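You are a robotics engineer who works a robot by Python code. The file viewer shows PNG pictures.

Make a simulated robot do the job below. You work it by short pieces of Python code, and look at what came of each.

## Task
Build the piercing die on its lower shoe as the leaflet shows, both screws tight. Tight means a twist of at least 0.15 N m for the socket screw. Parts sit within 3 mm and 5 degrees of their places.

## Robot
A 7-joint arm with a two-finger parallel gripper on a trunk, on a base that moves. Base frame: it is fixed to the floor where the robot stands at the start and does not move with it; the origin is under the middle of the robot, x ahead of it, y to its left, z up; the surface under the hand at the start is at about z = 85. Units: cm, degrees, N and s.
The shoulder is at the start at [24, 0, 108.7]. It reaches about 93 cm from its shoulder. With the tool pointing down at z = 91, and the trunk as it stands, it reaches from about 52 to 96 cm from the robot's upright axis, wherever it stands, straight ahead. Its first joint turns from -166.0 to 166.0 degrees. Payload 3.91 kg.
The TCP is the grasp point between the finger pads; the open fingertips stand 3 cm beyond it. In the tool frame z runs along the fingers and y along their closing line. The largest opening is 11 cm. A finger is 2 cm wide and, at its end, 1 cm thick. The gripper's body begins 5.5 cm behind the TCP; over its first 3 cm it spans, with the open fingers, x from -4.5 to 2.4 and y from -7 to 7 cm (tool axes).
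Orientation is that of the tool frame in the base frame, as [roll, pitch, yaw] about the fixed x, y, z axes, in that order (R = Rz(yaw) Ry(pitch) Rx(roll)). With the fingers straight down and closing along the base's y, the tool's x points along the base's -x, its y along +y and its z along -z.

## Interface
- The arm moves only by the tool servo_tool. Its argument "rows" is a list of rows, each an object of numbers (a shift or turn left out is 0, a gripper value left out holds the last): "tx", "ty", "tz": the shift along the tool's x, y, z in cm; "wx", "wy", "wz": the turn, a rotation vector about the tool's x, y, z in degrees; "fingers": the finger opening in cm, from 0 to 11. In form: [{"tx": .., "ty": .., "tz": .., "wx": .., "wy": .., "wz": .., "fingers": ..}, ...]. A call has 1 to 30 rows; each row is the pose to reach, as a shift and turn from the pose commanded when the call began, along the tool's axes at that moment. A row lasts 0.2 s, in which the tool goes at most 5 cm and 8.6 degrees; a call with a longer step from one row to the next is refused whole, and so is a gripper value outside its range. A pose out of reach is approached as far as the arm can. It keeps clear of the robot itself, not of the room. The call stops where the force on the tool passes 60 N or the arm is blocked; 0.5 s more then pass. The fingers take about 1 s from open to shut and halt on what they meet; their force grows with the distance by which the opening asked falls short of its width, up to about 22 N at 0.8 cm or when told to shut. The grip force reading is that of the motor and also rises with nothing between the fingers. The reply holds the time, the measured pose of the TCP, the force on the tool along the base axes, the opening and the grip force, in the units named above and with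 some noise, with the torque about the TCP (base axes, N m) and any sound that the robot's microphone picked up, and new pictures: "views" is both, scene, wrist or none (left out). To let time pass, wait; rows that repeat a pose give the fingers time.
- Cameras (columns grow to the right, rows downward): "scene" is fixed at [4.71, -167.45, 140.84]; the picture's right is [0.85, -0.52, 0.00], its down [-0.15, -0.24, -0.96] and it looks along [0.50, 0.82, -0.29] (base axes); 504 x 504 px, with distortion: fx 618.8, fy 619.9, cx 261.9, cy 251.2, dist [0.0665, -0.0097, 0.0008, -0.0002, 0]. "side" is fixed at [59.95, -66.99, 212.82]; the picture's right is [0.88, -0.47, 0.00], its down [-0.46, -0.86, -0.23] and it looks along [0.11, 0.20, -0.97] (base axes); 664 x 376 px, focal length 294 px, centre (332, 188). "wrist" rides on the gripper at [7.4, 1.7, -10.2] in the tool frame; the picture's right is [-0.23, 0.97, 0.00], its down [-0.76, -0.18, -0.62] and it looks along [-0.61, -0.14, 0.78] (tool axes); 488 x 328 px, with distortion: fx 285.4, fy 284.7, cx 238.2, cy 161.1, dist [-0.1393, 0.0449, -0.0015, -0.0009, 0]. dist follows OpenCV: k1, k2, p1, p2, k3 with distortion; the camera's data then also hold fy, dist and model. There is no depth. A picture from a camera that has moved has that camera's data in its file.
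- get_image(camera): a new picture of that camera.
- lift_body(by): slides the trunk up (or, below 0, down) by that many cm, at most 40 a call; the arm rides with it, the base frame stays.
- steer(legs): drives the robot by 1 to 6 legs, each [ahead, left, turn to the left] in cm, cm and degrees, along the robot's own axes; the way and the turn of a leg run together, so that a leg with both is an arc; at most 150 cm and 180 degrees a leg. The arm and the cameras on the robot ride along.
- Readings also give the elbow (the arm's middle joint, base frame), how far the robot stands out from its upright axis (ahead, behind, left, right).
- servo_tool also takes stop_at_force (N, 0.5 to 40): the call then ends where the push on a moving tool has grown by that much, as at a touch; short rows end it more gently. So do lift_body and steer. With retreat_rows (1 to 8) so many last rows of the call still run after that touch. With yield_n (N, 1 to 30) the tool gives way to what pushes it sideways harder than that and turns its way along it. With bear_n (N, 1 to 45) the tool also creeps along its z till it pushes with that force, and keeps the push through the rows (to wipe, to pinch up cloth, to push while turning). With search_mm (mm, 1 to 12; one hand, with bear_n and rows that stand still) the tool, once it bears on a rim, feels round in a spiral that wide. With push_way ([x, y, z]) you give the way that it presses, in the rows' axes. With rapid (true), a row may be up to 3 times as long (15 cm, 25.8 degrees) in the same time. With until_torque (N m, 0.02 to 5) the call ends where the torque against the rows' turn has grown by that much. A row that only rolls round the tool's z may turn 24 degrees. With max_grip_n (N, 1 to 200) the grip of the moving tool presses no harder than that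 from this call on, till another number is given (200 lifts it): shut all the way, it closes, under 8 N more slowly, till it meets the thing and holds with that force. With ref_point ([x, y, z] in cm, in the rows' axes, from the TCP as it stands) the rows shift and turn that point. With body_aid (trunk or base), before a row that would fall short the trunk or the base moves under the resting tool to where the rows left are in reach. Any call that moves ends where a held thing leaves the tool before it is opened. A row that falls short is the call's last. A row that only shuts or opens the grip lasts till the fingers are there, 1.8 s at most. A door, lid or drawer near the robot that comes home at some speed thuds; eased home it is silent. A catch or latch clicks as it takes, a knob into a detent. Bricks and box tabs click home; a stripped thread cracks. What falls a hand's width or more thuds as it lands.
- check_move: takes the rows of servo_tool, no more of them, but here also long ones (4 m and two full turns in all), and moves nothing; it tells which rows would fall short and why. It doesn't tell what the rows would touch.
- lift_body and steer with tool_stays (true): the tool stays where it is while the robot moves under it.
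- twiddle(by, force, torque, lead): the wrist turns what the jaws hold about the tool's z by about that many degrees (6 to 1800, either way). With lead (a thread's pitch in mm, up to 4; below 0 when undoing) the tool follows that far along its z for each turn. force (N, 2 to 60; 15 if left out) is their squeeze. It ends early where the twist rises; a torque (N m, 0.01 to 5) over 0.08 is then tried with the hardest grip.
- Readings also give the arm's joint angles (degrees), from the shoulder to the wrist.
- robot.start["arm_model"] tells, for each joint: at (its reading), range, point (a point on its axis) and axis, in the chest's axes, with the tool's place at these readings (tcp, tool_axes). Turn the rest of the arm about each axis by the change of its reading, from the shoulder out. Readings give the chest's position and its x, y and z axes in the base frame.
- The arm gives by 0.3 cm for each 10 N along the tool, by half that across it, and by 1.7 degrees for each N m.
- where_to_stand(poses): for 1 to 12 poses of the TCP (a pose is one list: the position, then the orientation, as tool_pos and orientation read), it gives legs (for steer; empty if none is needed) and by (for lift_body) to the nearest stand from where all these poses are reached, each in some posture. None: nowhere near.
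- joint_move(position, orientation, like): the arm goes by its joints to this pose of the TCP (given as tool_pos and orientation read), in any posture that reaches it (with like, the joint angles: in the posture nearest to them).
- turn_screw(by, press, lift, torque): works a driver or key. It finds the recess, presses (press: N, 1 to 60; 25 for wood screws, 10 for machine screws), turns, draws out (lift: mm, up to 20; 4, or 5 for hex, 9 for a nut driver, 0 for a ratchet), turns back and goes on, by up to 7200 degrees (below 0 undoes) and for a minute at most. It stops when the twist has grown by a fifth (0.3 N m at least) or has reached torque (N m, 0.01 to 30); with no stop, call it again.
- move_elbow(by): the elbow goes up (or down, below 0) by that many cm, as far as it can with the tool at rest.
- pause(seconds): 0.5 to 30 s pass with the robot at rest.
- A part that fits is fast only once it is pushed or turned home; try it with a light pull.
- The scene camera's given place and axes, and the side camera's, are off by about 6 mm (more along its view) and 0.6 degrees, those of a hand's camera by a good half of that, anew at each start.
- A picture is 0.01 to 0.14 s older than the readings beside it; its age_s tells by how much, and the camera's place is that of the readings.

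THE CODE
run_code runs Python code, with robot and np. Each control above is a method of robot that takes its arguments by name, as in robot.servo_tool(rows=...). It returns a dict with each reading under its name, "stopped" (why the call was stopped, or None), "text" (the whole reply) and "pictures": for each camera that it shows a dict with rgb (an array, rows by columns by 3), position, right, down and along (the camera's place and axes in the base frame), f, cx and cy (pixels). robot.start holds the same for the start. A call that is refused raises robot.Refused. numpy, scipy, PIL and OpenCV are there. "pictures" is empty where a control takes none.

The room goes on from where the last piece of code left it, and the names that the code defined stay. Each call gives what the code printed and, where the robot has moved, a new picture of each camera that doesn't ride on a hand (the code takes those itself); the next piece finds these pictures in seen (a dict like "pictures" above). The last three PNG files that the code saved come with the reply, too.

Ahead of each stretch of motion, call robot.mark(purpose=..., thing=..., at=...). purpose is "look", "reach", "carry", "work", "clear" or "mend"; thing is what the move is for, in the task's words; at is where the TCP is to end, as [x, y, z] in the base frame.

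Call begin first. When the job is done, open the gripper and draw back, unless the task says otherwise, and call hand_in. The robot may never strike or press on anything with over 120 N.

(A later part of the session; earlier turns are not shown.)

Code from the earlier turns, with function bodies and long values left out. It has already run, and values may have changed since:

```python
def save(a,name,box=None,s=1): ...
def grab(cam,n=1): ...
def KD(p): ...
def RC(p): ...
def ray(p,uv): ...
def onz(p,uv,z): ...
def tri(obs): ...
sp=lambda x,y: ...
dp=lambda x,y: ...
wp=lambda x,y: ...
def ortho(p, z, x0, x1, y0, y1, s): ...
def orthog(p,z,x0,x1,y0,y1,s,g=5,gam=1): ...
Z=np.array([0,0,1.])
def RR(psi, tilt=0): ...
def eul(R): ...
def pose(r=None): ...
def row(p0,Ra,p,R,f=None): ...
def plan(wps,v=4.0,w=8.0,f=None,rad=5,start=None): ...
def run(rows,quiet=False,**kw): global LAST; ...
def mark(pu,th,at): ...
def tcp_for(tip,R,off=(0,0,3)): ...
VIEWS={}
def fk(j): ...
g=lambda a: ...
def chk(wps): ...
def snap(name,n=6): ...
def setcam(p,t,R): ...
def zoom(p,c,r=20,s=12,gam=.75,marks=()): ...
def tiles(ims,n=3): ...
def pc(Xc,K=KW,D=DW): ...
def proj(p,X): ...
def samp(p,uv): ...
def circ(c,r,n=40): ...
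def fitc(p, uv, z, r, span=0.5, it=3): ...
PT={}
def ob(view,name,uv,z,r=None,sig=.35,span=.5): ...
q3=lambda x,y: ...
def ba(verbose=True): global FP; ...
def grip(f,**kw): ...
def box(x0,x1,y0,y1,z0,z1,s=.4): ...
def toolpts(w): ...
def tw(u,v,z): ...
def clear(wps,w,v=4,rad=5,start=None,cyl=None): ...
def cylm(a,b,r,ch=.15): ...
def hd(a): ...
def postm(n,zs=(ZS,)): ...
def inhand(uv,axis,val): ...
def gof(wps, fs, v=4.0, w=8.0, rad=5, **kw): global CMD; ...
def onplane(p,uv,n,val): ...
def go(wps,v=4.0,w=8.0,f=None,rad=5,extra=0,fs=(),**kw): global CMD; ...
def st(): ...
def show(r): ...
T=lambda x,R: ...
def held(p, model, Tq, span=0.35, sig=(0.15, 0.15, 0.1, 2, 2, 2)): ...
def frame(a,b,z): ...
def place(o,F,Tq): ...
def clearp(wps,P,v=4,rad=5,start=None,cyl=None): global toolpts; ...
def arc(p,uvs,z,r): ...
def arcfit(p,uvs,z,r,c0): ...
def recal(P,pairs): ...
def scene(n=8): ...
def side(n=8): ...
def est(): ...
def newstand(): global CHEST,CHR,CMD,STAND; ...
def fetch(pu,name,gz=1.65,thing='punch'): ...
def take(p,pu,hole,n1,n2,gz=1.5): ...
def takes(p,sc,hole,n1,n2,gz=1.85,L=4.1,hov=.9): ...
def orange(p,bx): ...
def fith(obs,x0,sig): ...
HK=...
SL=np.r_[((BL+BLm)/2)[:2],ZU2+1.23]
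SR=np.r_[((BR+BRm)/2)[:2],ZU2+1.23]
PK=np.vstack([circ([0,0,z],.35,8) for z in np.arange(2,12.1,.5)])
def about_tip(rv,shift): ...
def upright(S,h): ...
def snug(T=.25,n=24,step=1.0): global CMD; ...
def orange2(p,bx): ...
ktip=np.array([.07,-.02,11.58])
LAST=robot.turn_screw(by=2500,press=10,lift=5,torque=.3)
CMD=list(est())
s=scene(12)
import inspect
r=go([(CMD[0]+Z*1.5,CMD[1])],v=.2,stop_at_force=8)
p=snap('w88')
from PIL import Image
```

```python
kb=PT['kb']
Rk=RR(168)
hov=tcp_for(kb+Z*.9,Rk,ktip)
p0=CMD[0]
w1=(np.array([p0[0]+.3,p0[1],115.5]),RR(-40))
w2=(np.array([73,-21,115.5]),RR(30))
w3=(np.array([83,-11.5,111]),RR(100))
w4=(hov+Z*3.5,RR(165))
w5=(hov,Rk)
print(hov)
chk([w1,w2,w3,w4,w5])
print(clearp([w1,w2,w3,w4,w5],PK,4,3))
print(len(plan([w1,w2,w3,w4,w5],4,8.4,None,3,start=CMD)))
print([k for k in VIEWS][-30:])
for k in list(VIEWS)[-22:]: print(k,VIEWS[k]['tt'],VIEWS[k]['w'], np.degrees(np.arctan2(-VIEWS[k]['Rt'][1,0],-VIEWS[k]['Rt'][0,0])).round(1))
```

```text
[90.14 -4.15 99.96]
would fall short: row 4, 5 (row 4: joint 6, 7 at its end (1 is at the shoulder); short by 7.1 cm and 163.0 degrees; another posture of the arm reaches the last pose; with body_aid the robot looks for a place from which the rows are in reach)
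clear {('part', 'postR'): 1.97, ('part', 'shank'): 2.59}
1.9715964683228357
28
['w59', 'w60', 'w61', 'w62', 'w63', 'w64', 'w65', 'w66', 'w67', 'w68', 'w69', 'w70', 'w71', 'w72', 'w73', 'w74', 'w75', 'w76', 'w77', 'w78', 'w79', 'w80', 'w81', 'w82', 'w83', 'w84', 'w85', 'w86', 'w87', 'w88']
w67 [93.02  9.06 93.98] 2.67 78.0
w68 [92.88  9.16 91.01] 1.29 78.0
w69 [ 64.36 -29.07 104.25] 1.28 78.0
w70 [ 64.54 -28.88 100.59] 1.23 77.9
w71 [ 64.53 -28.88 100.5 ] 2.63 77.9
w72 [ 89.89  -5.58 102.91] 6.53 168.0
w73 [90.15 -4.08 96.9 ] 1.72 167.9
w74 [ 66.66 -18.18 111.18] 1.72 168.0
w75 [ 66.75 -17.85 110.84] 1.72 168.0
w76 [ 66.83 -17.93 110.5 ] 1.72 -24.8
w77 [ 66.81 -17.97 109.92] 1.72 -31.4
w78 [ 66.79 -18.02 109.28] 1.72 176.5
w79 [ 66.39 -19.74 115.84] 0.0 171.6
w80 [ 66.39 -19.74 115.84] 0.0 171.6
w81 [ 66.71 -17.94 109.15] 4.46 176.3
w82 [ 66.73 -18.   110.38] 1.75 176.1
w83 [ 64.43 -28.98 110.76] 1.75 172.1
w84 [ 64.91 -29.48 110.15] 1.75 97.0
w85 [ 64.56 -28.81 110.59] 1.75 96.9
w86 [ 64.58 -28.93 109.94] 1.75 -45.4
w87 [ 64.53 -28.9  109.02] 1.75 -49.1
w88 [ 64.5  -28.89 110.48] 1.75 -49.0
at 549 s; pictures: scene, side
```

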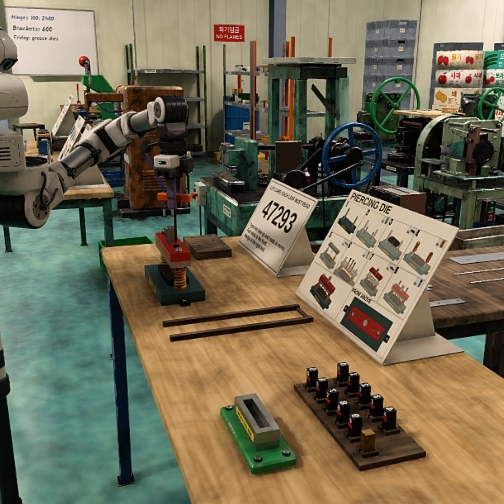

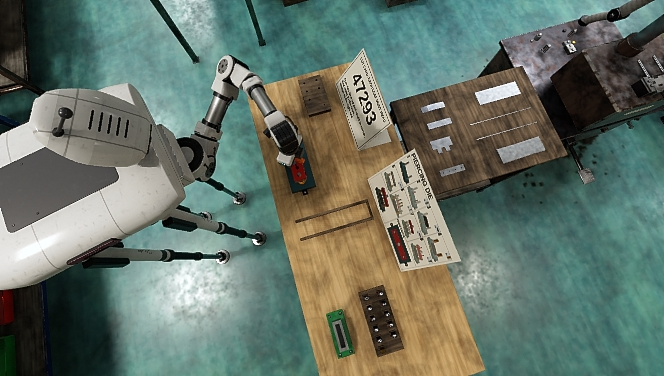

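```python
def unwrap(rows):
    prev=np.zeros(3); out=[]
    for r_ in rows:
        w=np.array([r_.get('wx',0),r_.get('wy',0),r_.get('wz',0)],float); n=np.linalg.norm(w)
        if n>1:
            alt=w/n*(n-360)
            if np.linalg.norm(alt-prev)<np.linalg.norm(w-prev): w=alt
        prev=w; out.append(dict(r_,wx=float(w[0]),wy=float(w[1]),wz=float(w[2])))
    return out
w1=(np.array([p0[0]+.8,p0[1]-.1,115.5]),RR(-35))
W=[w1,w2,w3,w4,w5]
rows=unwrap(plan(W,4,8.3,None,3,start=CMD))
print(len(rows)); 
for r_ in rows: print({k:round(v,1) for k,v in r_.items()})
print(robot.check_move(rows=rows)['text'])
print(clearp(W,PK,4,3))
```

```text
28
{'tx': -0.2, 'ty': 0.2, 'tz': -1.6, 'wx': -0.1, 'wy': 0.1, 'wz': -4.5}
{'tx': -0.5, 'ty': 0.9, 'tz': -4.2, 'wx': -0.1, 'wy': 0.4, 'wz': -12.8}
{'tx': -0.5, 'ty': 2.0, 'tz': -4.8, 'wx': -0.2, 'wy': 0.4, 'wz': -21.1}
{'tx': -0.4, 'ty': 3.1, 'tz': -5.0, 'wx': -0.2, 'wy': 0.4, 'wz': -29.4}
{'tx': -0.3, 'ty': 4.5, 'tz': -5.0, 'wx': -0.3, 'wy': 0.4, 'wz': -37.7}
{'tx': -0.1, 'ty': 5.9, 'tz': -5.0, 'wx': -0.3, 'wy': 0.4, 'wz': -45.9}
{'tx': -0.0, 'ty': 7.3, 'tz': -5.0, 'wx': -0.3, 'wy': 0.4, 'wz': -54.2}
{'tx': 0.1, 'ty': 8.7, 'tz': -5.0, 'wx': -0.3, 'wy': 0.4, 'wz': -62.5}
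{'tx': 0.2, 'ty': 10.1, 'tz': -4.9, 'wx': -0.4, 'wy': 0.3, 'wz': -70.8}
{'tx': 0.4, 'ty': 11.5, 'tz': -4.8, 'wx': -0.4, 'wy': 0.3, 'wz': -79.0}
{'tx': 0.5, 'ty': 13.2, 'tz': -4.4, 'wx': -0.4, 'wy': 0.3, 'wz': -87.3}
{'tx': 0.5, 'ty': 14.8, 'tz': -4.0, 'wx': -0.5, 'wy': 0.3, 'wz': -95.6}
{'tx': 0.6, 'ty': 16.4, 'tz': -3.4, 'wx': -0.5, 'wy': 0.2, 'wz': -103.9}
{'tx': 0.7, 'ty': 18.1, 'tz': -2.9, 'wx': -0.5, 'wy': 0.2, 'wz': -112.1}
{'tx': 0.8, 'ty': 19.7, 'tz': -2.4, 'wx': -0.5, 'wy': 0.2, 'wz': -120.4}
{'tx': 0.9, 'ty': 21.3, 'tz': -1.8, 'wx': -0.6, 'wy': 0.1, 'wz': -128.7}
{'tx': 0.9, 'ty': 23.0, 'tz': -1.3, 'wx': -0.6, 'wy': 0.1, 'wz': -137.0}
{'tx': 1.0, 'ty': 24.5, 'tz': -0.7, 'wx': -0.6, 'wy': 0.0, 'wz': -145.2}
{'tx': 1.1, 'ty': 26.0, 'tz': 0.1, 'wx': -0.7, 'wy': 0.0, 'wz': -153.5}
{'tx': 1.2, 'ty': 27.3, 'tz': 0.9, 'wx': -0.7, 'wy': -0.0, 'wz': -161.8}
{'tx': 1.4, 'ty': 28.6, 'tz': 1.9, 'wx': -0.7, 'wy': -0.1, 'wz': -170.1}
{'tx': 1.5, 'ty': 29.9, 'tz': 2.8, 'wx': -0.7, 'wy': -0.2, 'wz': -178.4}
{'tx': 1.6, 'ty': 31.2, 'tz': 3.8, 'wx': -0.7, 'wy': -0.2, 'wz': -186.6}
{'tx': 1.7, 'ty': 32.6, 'tz': 4.8, 'wx': -0.8, 'wy': -0.3, 'wz': -194.9}
{'tx': 1.8, 'ty': 33.8, 'tz': 5.7, 'wx': -0.8, 'wy': -0.4, 'wz': -203.2}
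{'tx': 1.9, 'ty': 34.7, 'tz': 6.6, 'wx': -0.8, 'wy': -0.4, 'wz': -211.5}
{'tx': 2.0, 'ty': 35.6, 'tz': 8.9, 'wx': -0.8, 'wy': -0.5, 'wz': -215.8}
{'tx': 2.0, 'ty': 35.6, 'tz': 10.5, 'wx': -0.8, 'wy': -0.5, 'wz': -217.1}
every row is in reach
clear {('part', 'postR'): 1.91, ('part', 'shank'): 2.75}
1.9147465064261562
at 549 s; pictures: scene, side
```

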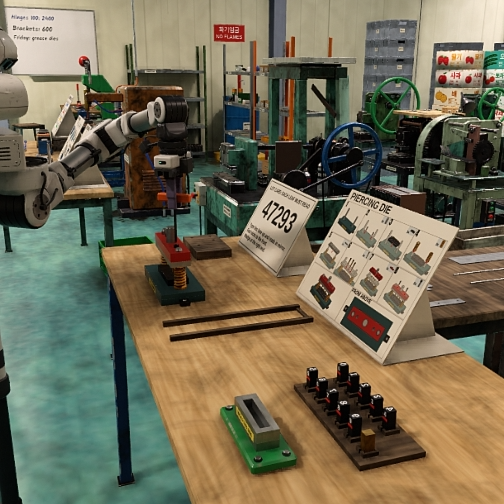

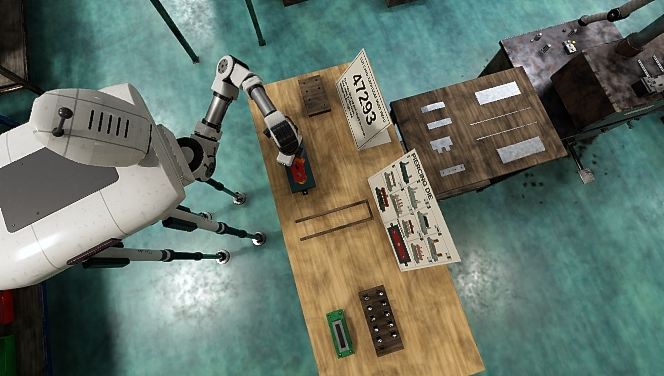

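```python
w5=(hov+np.array([0,-.1,0]),Rk); W=[w1,w2,w3,w4,w5]
rows=unwrap(plan(W,4,8.3,None,3,start=CMD))
mark('carry','hex key',w5[0])
r=run(rows)
CMD=[w5[0].copy(),Rk] if r['stopped'] is None else list(est())
st()
t,R=est(); print('tip',t+R@ktip,'hole',kb)
p=snap('w89')
im=Image.fromarray(p['rgb'].astype('uint8')).resize((976,656),Image.LANCZOS)
from PIL import ImageDraw
d=ImageDraw.Draw(im)
for P_,c in ((kb,'lime'),(t+R@ktip,'cyan')):
    q=np.array(proj(p,P_)).ravel()*2+1; d.ellipse([q[0]-3,q[1]-3,q[0]+3,q[1]+3],outline=c)
im.save('a.png')
Image.fromarray(VIEWS['w73']['rgb'].astype('uint8')).resize((976,656),Image.LANCZOS).save('b.png')
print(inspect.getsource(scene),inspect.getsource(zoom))
```

```text
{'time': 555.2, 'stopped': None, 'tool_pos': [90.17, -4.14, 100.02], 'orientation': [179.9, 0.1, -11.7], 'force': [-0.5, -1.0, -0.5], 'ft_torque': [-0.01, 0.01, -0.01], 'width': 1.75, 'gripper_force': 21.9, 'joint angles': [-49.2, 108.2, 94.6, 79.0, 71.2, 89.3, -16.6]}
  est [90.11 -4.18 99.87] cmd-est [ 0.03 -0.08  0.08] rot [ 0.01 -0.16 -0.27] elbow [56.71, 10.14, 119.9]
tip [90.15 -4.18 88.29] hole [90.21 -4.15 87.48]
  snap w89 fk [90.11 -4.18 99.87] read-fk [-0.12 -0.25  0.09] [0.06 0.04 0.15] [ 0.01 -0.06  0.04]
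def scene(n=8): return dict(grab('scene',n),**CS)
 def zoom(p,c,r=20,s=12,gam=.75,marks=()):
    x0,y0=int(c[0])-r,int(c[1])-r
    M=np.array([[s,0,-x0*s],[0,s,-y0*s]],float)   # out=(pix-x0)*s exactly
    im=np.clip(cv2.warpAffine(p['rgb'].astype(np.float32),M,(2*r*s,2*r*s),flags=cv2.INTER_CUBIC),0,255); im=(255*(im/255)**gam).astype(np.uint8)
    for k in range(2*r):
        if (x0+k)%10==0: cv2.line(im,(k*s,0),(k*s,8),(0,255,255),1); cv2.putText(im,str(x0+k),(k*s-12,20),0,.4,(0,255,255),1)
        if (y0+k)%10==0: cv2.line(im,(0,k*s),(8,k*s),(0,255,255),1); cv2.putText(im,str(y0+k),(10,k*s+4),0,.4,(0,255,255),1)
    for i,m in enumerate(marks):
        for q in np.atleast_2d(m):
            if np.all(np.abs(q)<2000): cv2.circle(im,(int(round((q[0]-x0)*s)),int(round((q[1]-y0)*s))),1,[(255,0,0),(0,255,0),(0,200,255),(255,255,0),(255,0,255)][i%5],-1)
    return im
at 555 s; pictures: scene, side, a.png, b.png
```

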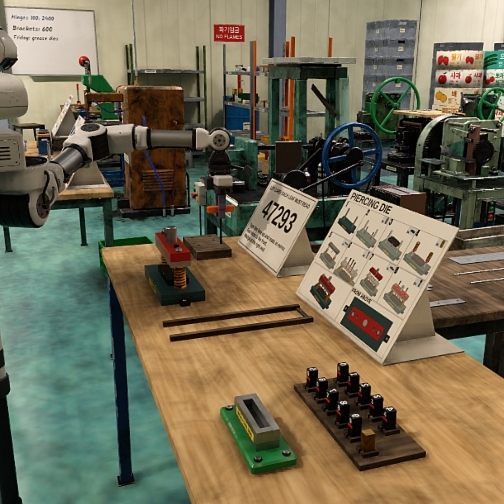

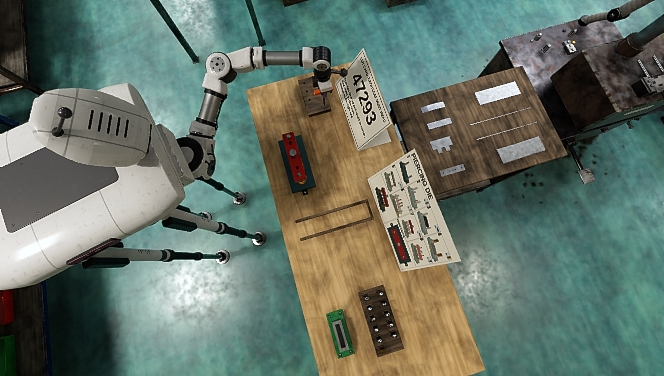

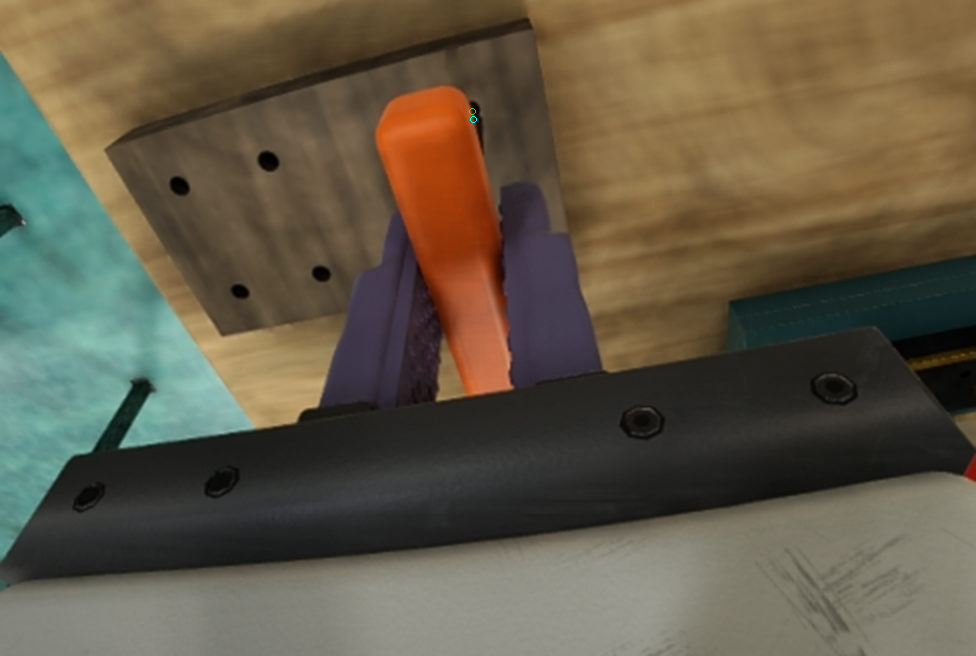

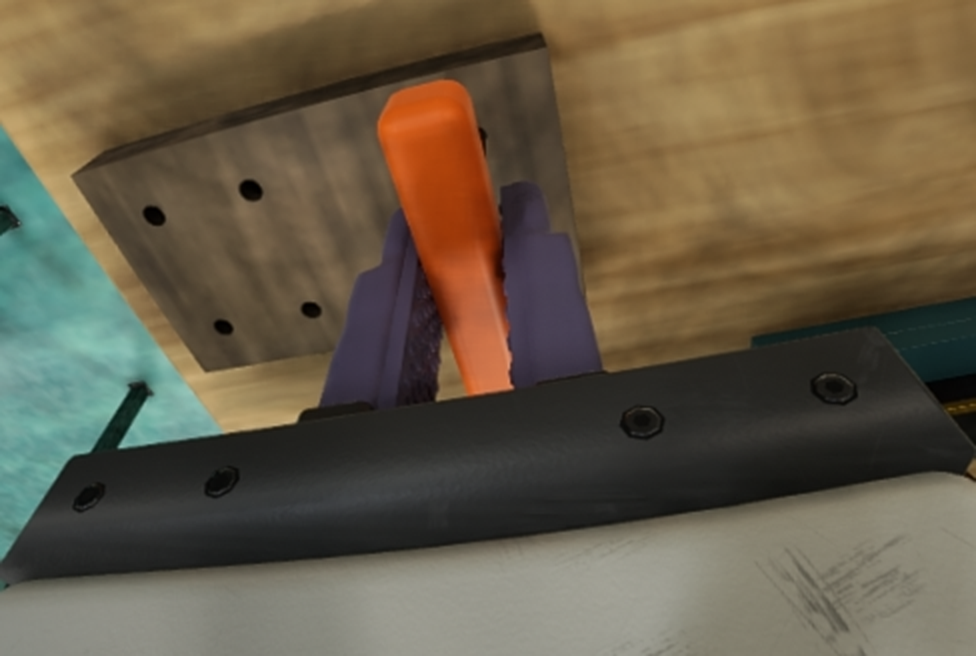

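```python
p=VIEWS['w89']; t,R=est(); tip=t+R@ktip
a=np.linspace(0,2*np.pi,24,endpoint=False); C=lambda c,r:np.c_[c[0]+r*np.cos(a),c[1]+r*np.sin(a),np.full(24,c[2])]
pj=lambda p,P:np.array([np.array(proj(p,x)).ravel() for x in P])
z1=zoom(p,np.array(proj(p,kb)).ravel(),18,18,.5,marks=[pj(p,C(kb,.37)),pj(p,C(tip,.27))])
s=scene(16)
z2=zoom(s,np.array(proj(s,kb)).ravel(),18,18,.6,marks=[pj(s,[kb]),pj(s,[tip,tip+Z*2,tip+Z*4])])
Image.fromarray(np.hstack([z1,z2])).save('a.png')
```

```text
at 555 s; pictures: a.png
```

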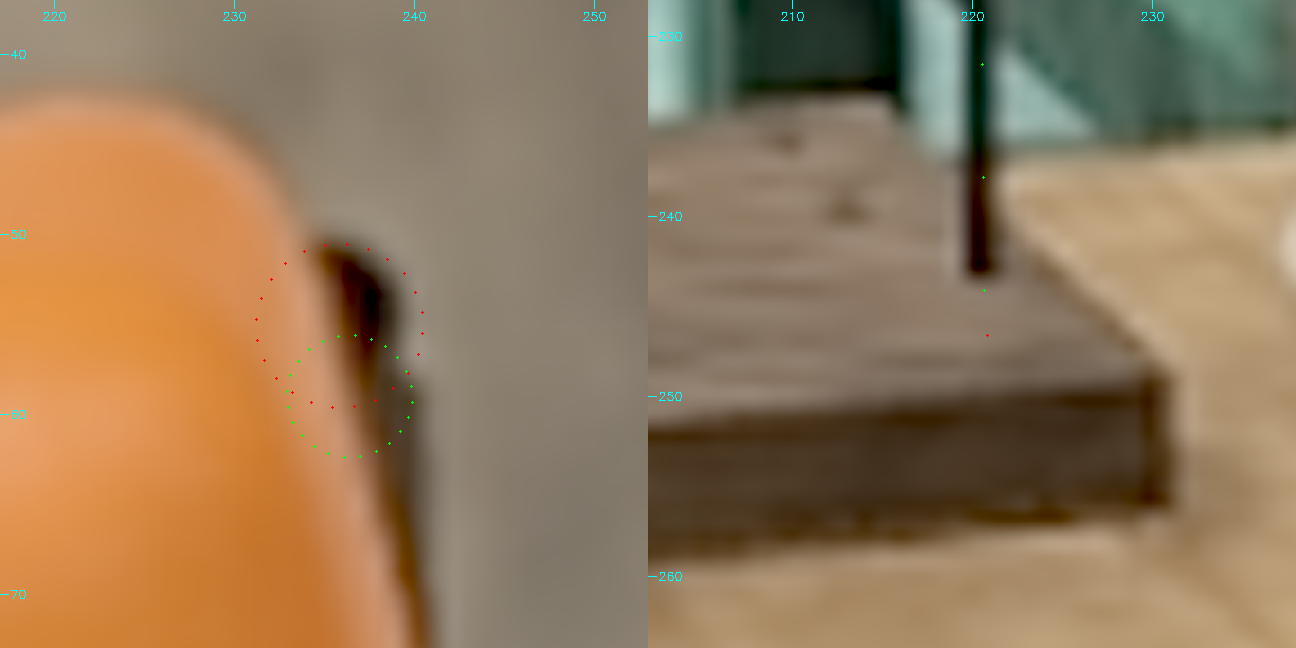

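```python
def dark(p,c,r=9):
    g=p['rgb'].astype(float).mean(2); x0,y0=int(c[0]),int(c[1]); sub=g[y0-r:y0+r+1,x0-r:x0+r+1]
    bg=np.median(sub); w=np.clip((bg*.75-sub)/(bg*.5),0,1); yy,xx=np.mgrid[y0-r:y0+r+1,x0-r:x0+r+1]
    return np.array([(w*xx).sum(),(w*yy).sum()])/w.sum()
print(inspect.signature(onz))
A={'w89':[(179,186),(268,161),(240,291),(321,274)],'w73':[(154,215),(250,190),(223,327),(311,310)]}
res={}
for k,cs in A.items():
    p=VIEWS[k]; res[k]=np.array([np.ravel(onz(p,dark(p,np.array(c)/2),87.48)) for c in cs]); print(k,res[k],res[k].mean(0)-p['tt'])
print('diff',(res['w89']-res['w73']).mean(0))
p=VIEWS['w73']; z1=zoom(p,np.array(proj(p,kb)).ravel(),18,18,.5,marks=[pj(p,C(kb,.3))])
p=VIEWS['w72']; z2=zoom(p,np.array(proj(p,kb)).ravel(),18,18,.5,marks=[pj(p,C(kb,.3))])
Image.fromarray(np.hstack([z1,z2])).save('a.png')
```

```text
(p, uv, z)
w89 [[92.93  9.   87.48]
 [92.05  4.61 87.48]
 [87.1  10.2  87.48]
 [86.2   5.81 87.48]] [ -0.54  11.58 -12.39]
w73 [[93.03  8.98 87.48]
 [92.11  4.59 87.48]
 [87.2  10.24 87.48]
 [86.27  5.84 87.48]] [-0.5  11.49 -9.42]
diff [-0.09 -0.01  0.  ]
at 555 s; pictures: a.png
```

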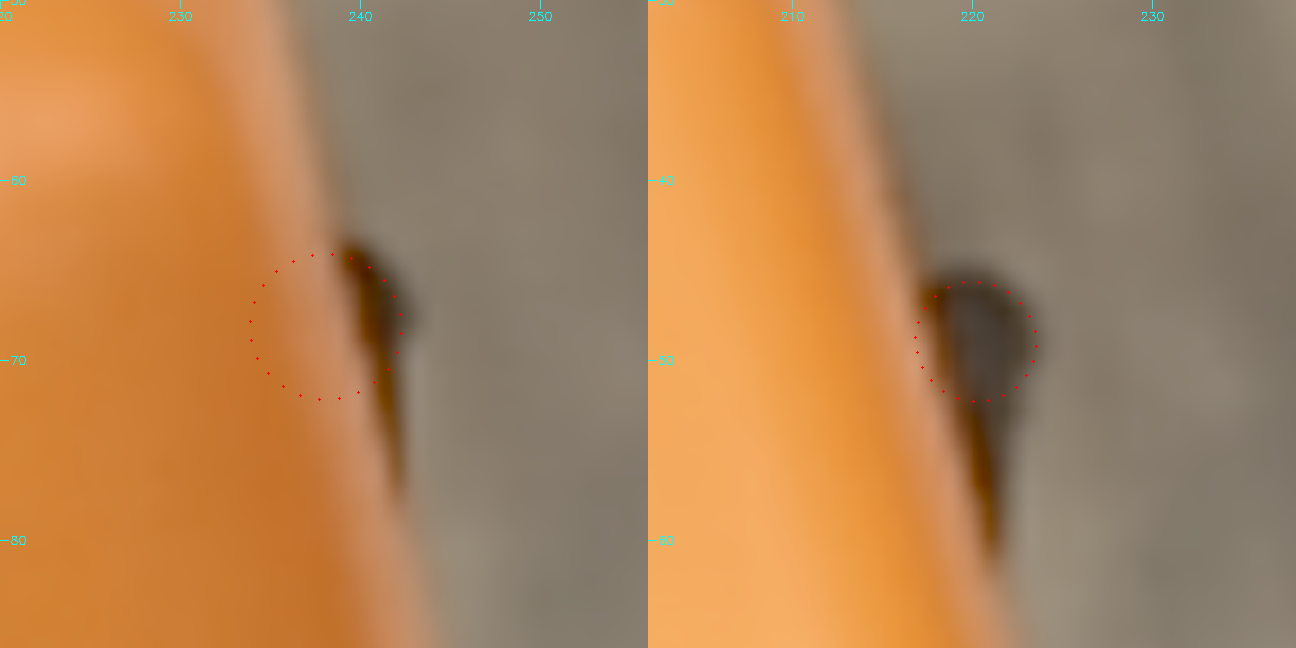

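```python
p=VIEWS['w89']
h=np.ravel(onz(p,np.array([234.6,54.6]),87.48)); k_=np.ravel(onz(p,np.array([237.1,59.5]),tip[2])); dxy=(h-k_)*[1,1,0]; print(h,k_,dxy)
dxy=np.clip(dxy,-.2,.2)
a1=CMD[0]+dxy-Z*.45; a2=CMD[0]+dxy; a2[2]=96.85
mark('carry','hex key',a2)
r=go([(a1,Rk),(a2,Rk)],v=.25,rad=.1,stop_at_force=4)
p=snap('w90'); Image.fromarray(p['rgb'].astype('uint8')).resize((976,656),Image.LANCZOS).save('a.png')
```

```text
[90.29 -4.08 87.48] [90.09 -4.21 88.29] [ 0.2   0.13 -0.  ]
{'time': 558.4, 'stopped': None, 'tool_pos': [90.19, -4.1, 96.92], 'orientation': [179.9, 0.1, -11.9], 'force': [-0.3, 0.2, -0.4], 'ft_torque': [0.0, 0.04, 0.02], 'width': 1.75, 'gripper_force': 22.4, 'joint angles': [-49.2, 105.9, 96.4, 80.0, 73.1, 86.8, -16.8]}
  est [90.22 -4.12 96.74] cmd-est [ 0.12 -0.01  0.11] rot [ 0.05 -0.15 -0.01] elbow [57.14, 10.19, 118.63]
  snap w90 fk [90.22 -4.12 96.74] read-fk [-0.   -0.1   0.14] [-0.03  0.02  0.18] [0.07 0.09 0.07]
at 558 s; pictures: scene, side, a.png
```

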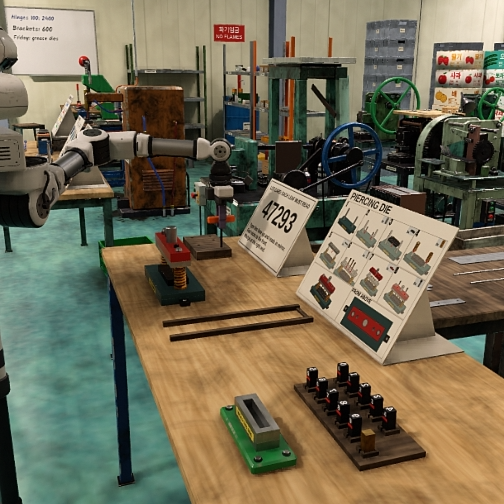

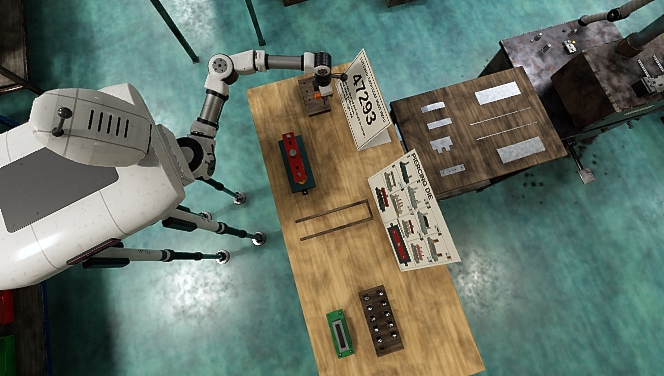

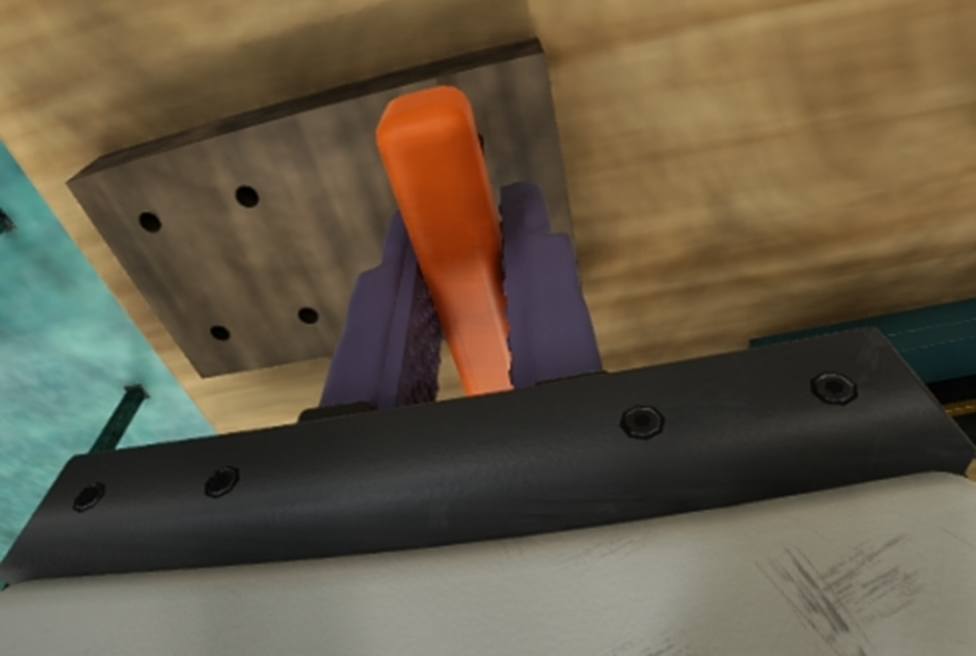

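```python
e=np.array([77.5,-13,116.])
W=[(CMD[0]+Z*7,Rk),(e,Rk)]
chk(W); print(clear(W,5,4,2))
mark('clear','hex key',e)
grip(5.5)
r=go(W,v=3.5,rad=2)
p=snap('w91',12); Image.fromarray(p['rgb'].astype('uint8')).resize((1464,984),Image.LANCZOS).save('a.png')
s=scene(16); Image.fromarray(zoom(s,(190,255),60,9,.7)).save('b.png')
s2=side(); Image.fromarray(zoom(s2,(305,135),70,7,.7)).save('c.png')
```

```text
every row is in reach
clear {}
15.570030543527013
{'time': 559.3, 'stopped': None, 'tool_pos': [90.23, -4.11, 96.97], 'orientation': [179.9, 0.1, -11.9], 'force': [-0.7, -0.1, 0.1], 'ft_torque': [0.01, 0.0, -0.01], 'width': 5.54, 'gripper_force': 0.0, 'joint angles': [-49.1, 105.9, 96.4, 79.8, 73.1, 86.9, -16.8]}
   ['mean force: [-0.62, 0.11, -0.26]']
  est [90.27 -4.11 96.79] cmd-est [ 0.07 -0.01  0.06] rot [ 0.03 -0.17 -0.07] elbow [57.24, 10.27, 118.29]
{'time': 561.9, 'stopped': None, 'tool_pos': [77.38, -12.88, 116.11], 'orientation': [180.0, 0.0, -11.9], 'force': [-0.4, 0.1, 0.3], 'ft_torque': [0.01, 0.04, 0.03], 'width': 5.54, 'gripper_force': 0.1, 'joint angles': [-56.7, 117.6, 71.3, 96.6, 59.5, 103.4, -35.7]}
  est [ 77.37 -12.86 115.97] cmd-est [ 0.13 -0.14  0.03] rot [-0.04 -0.11 -0.1 ] elbow [51.98, 10.64, 126.3]
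  snap w91 fk [ 77.37 -12.86 115.97] read-fk [ 0.07 -0.14  0.04] [ 0.01 -0.02  0.14] [-0.04  0.02 -0.16]
at 562 s; pictures: scene, side, a.png, b.png, c.png
```

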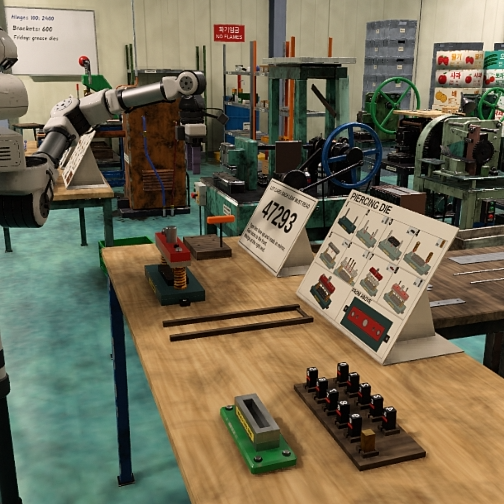

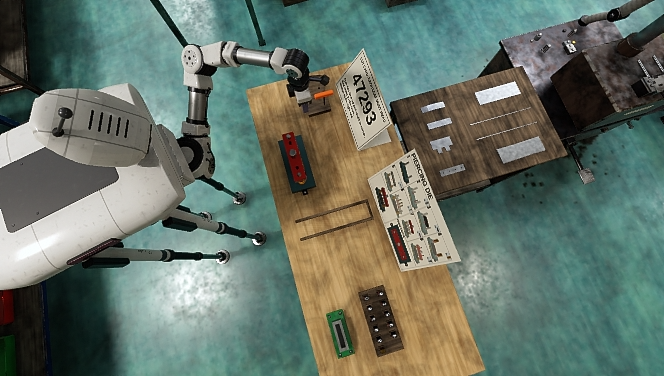

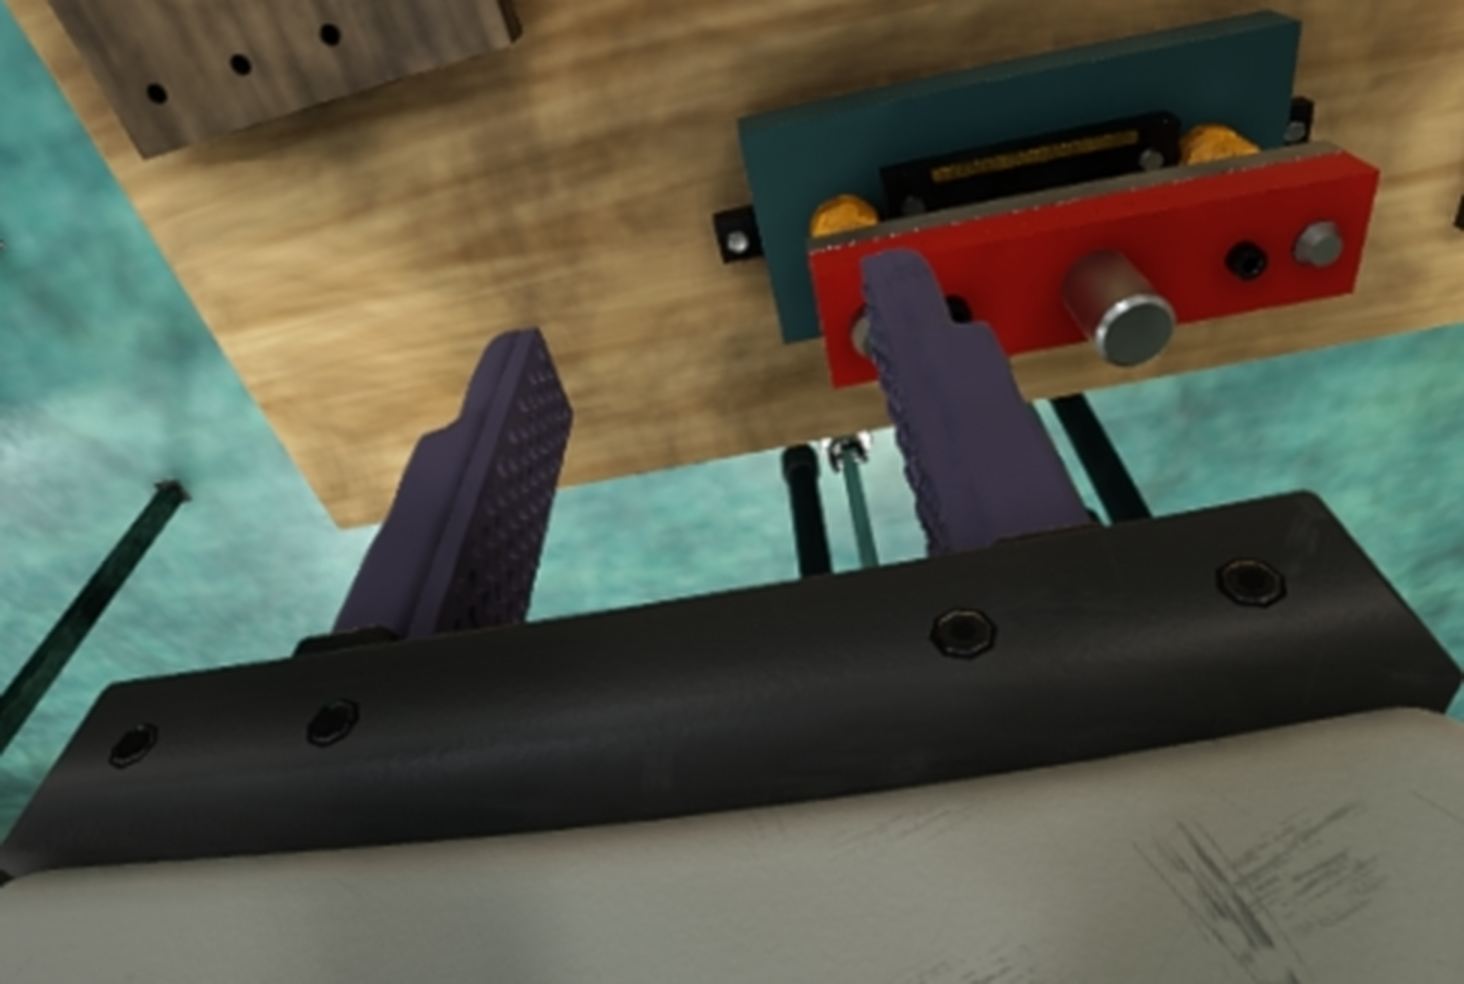

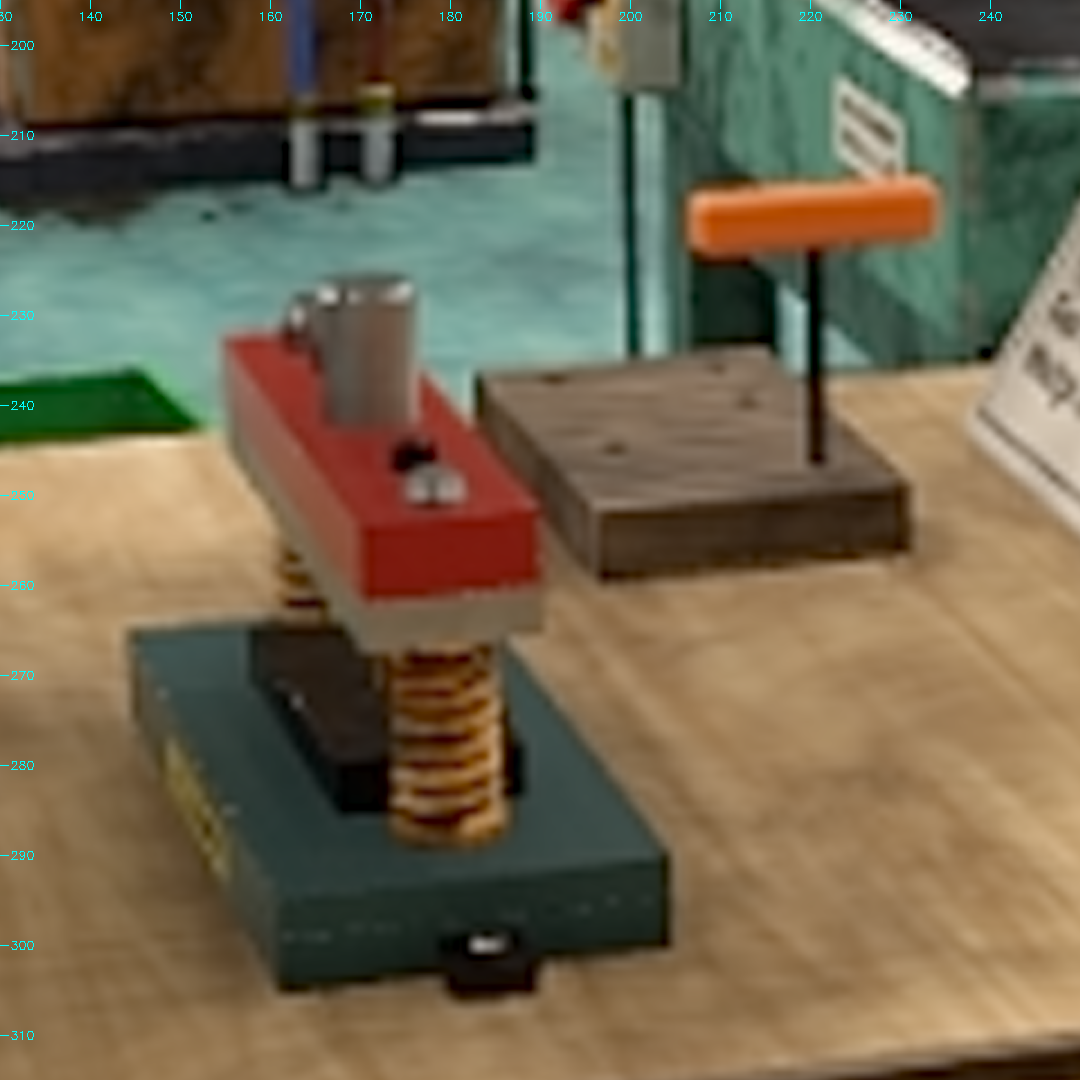

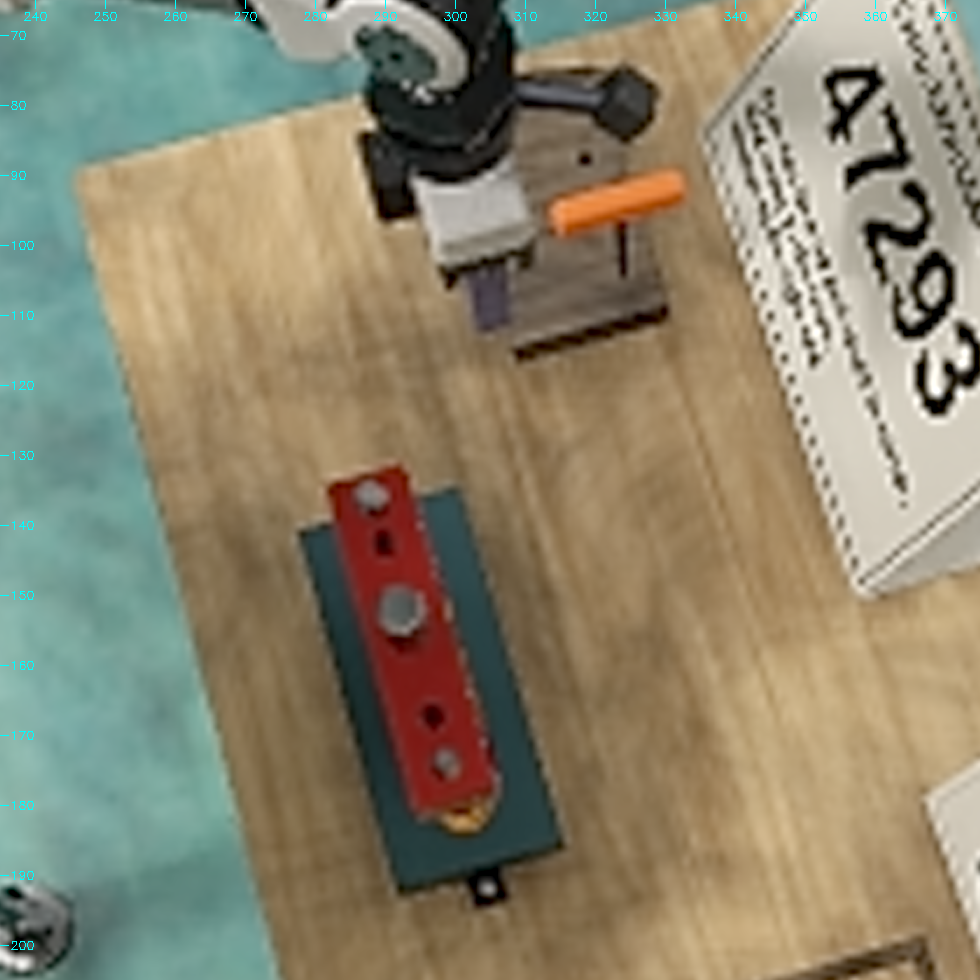

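Request:
hand_in()

```text
Handed in.
```

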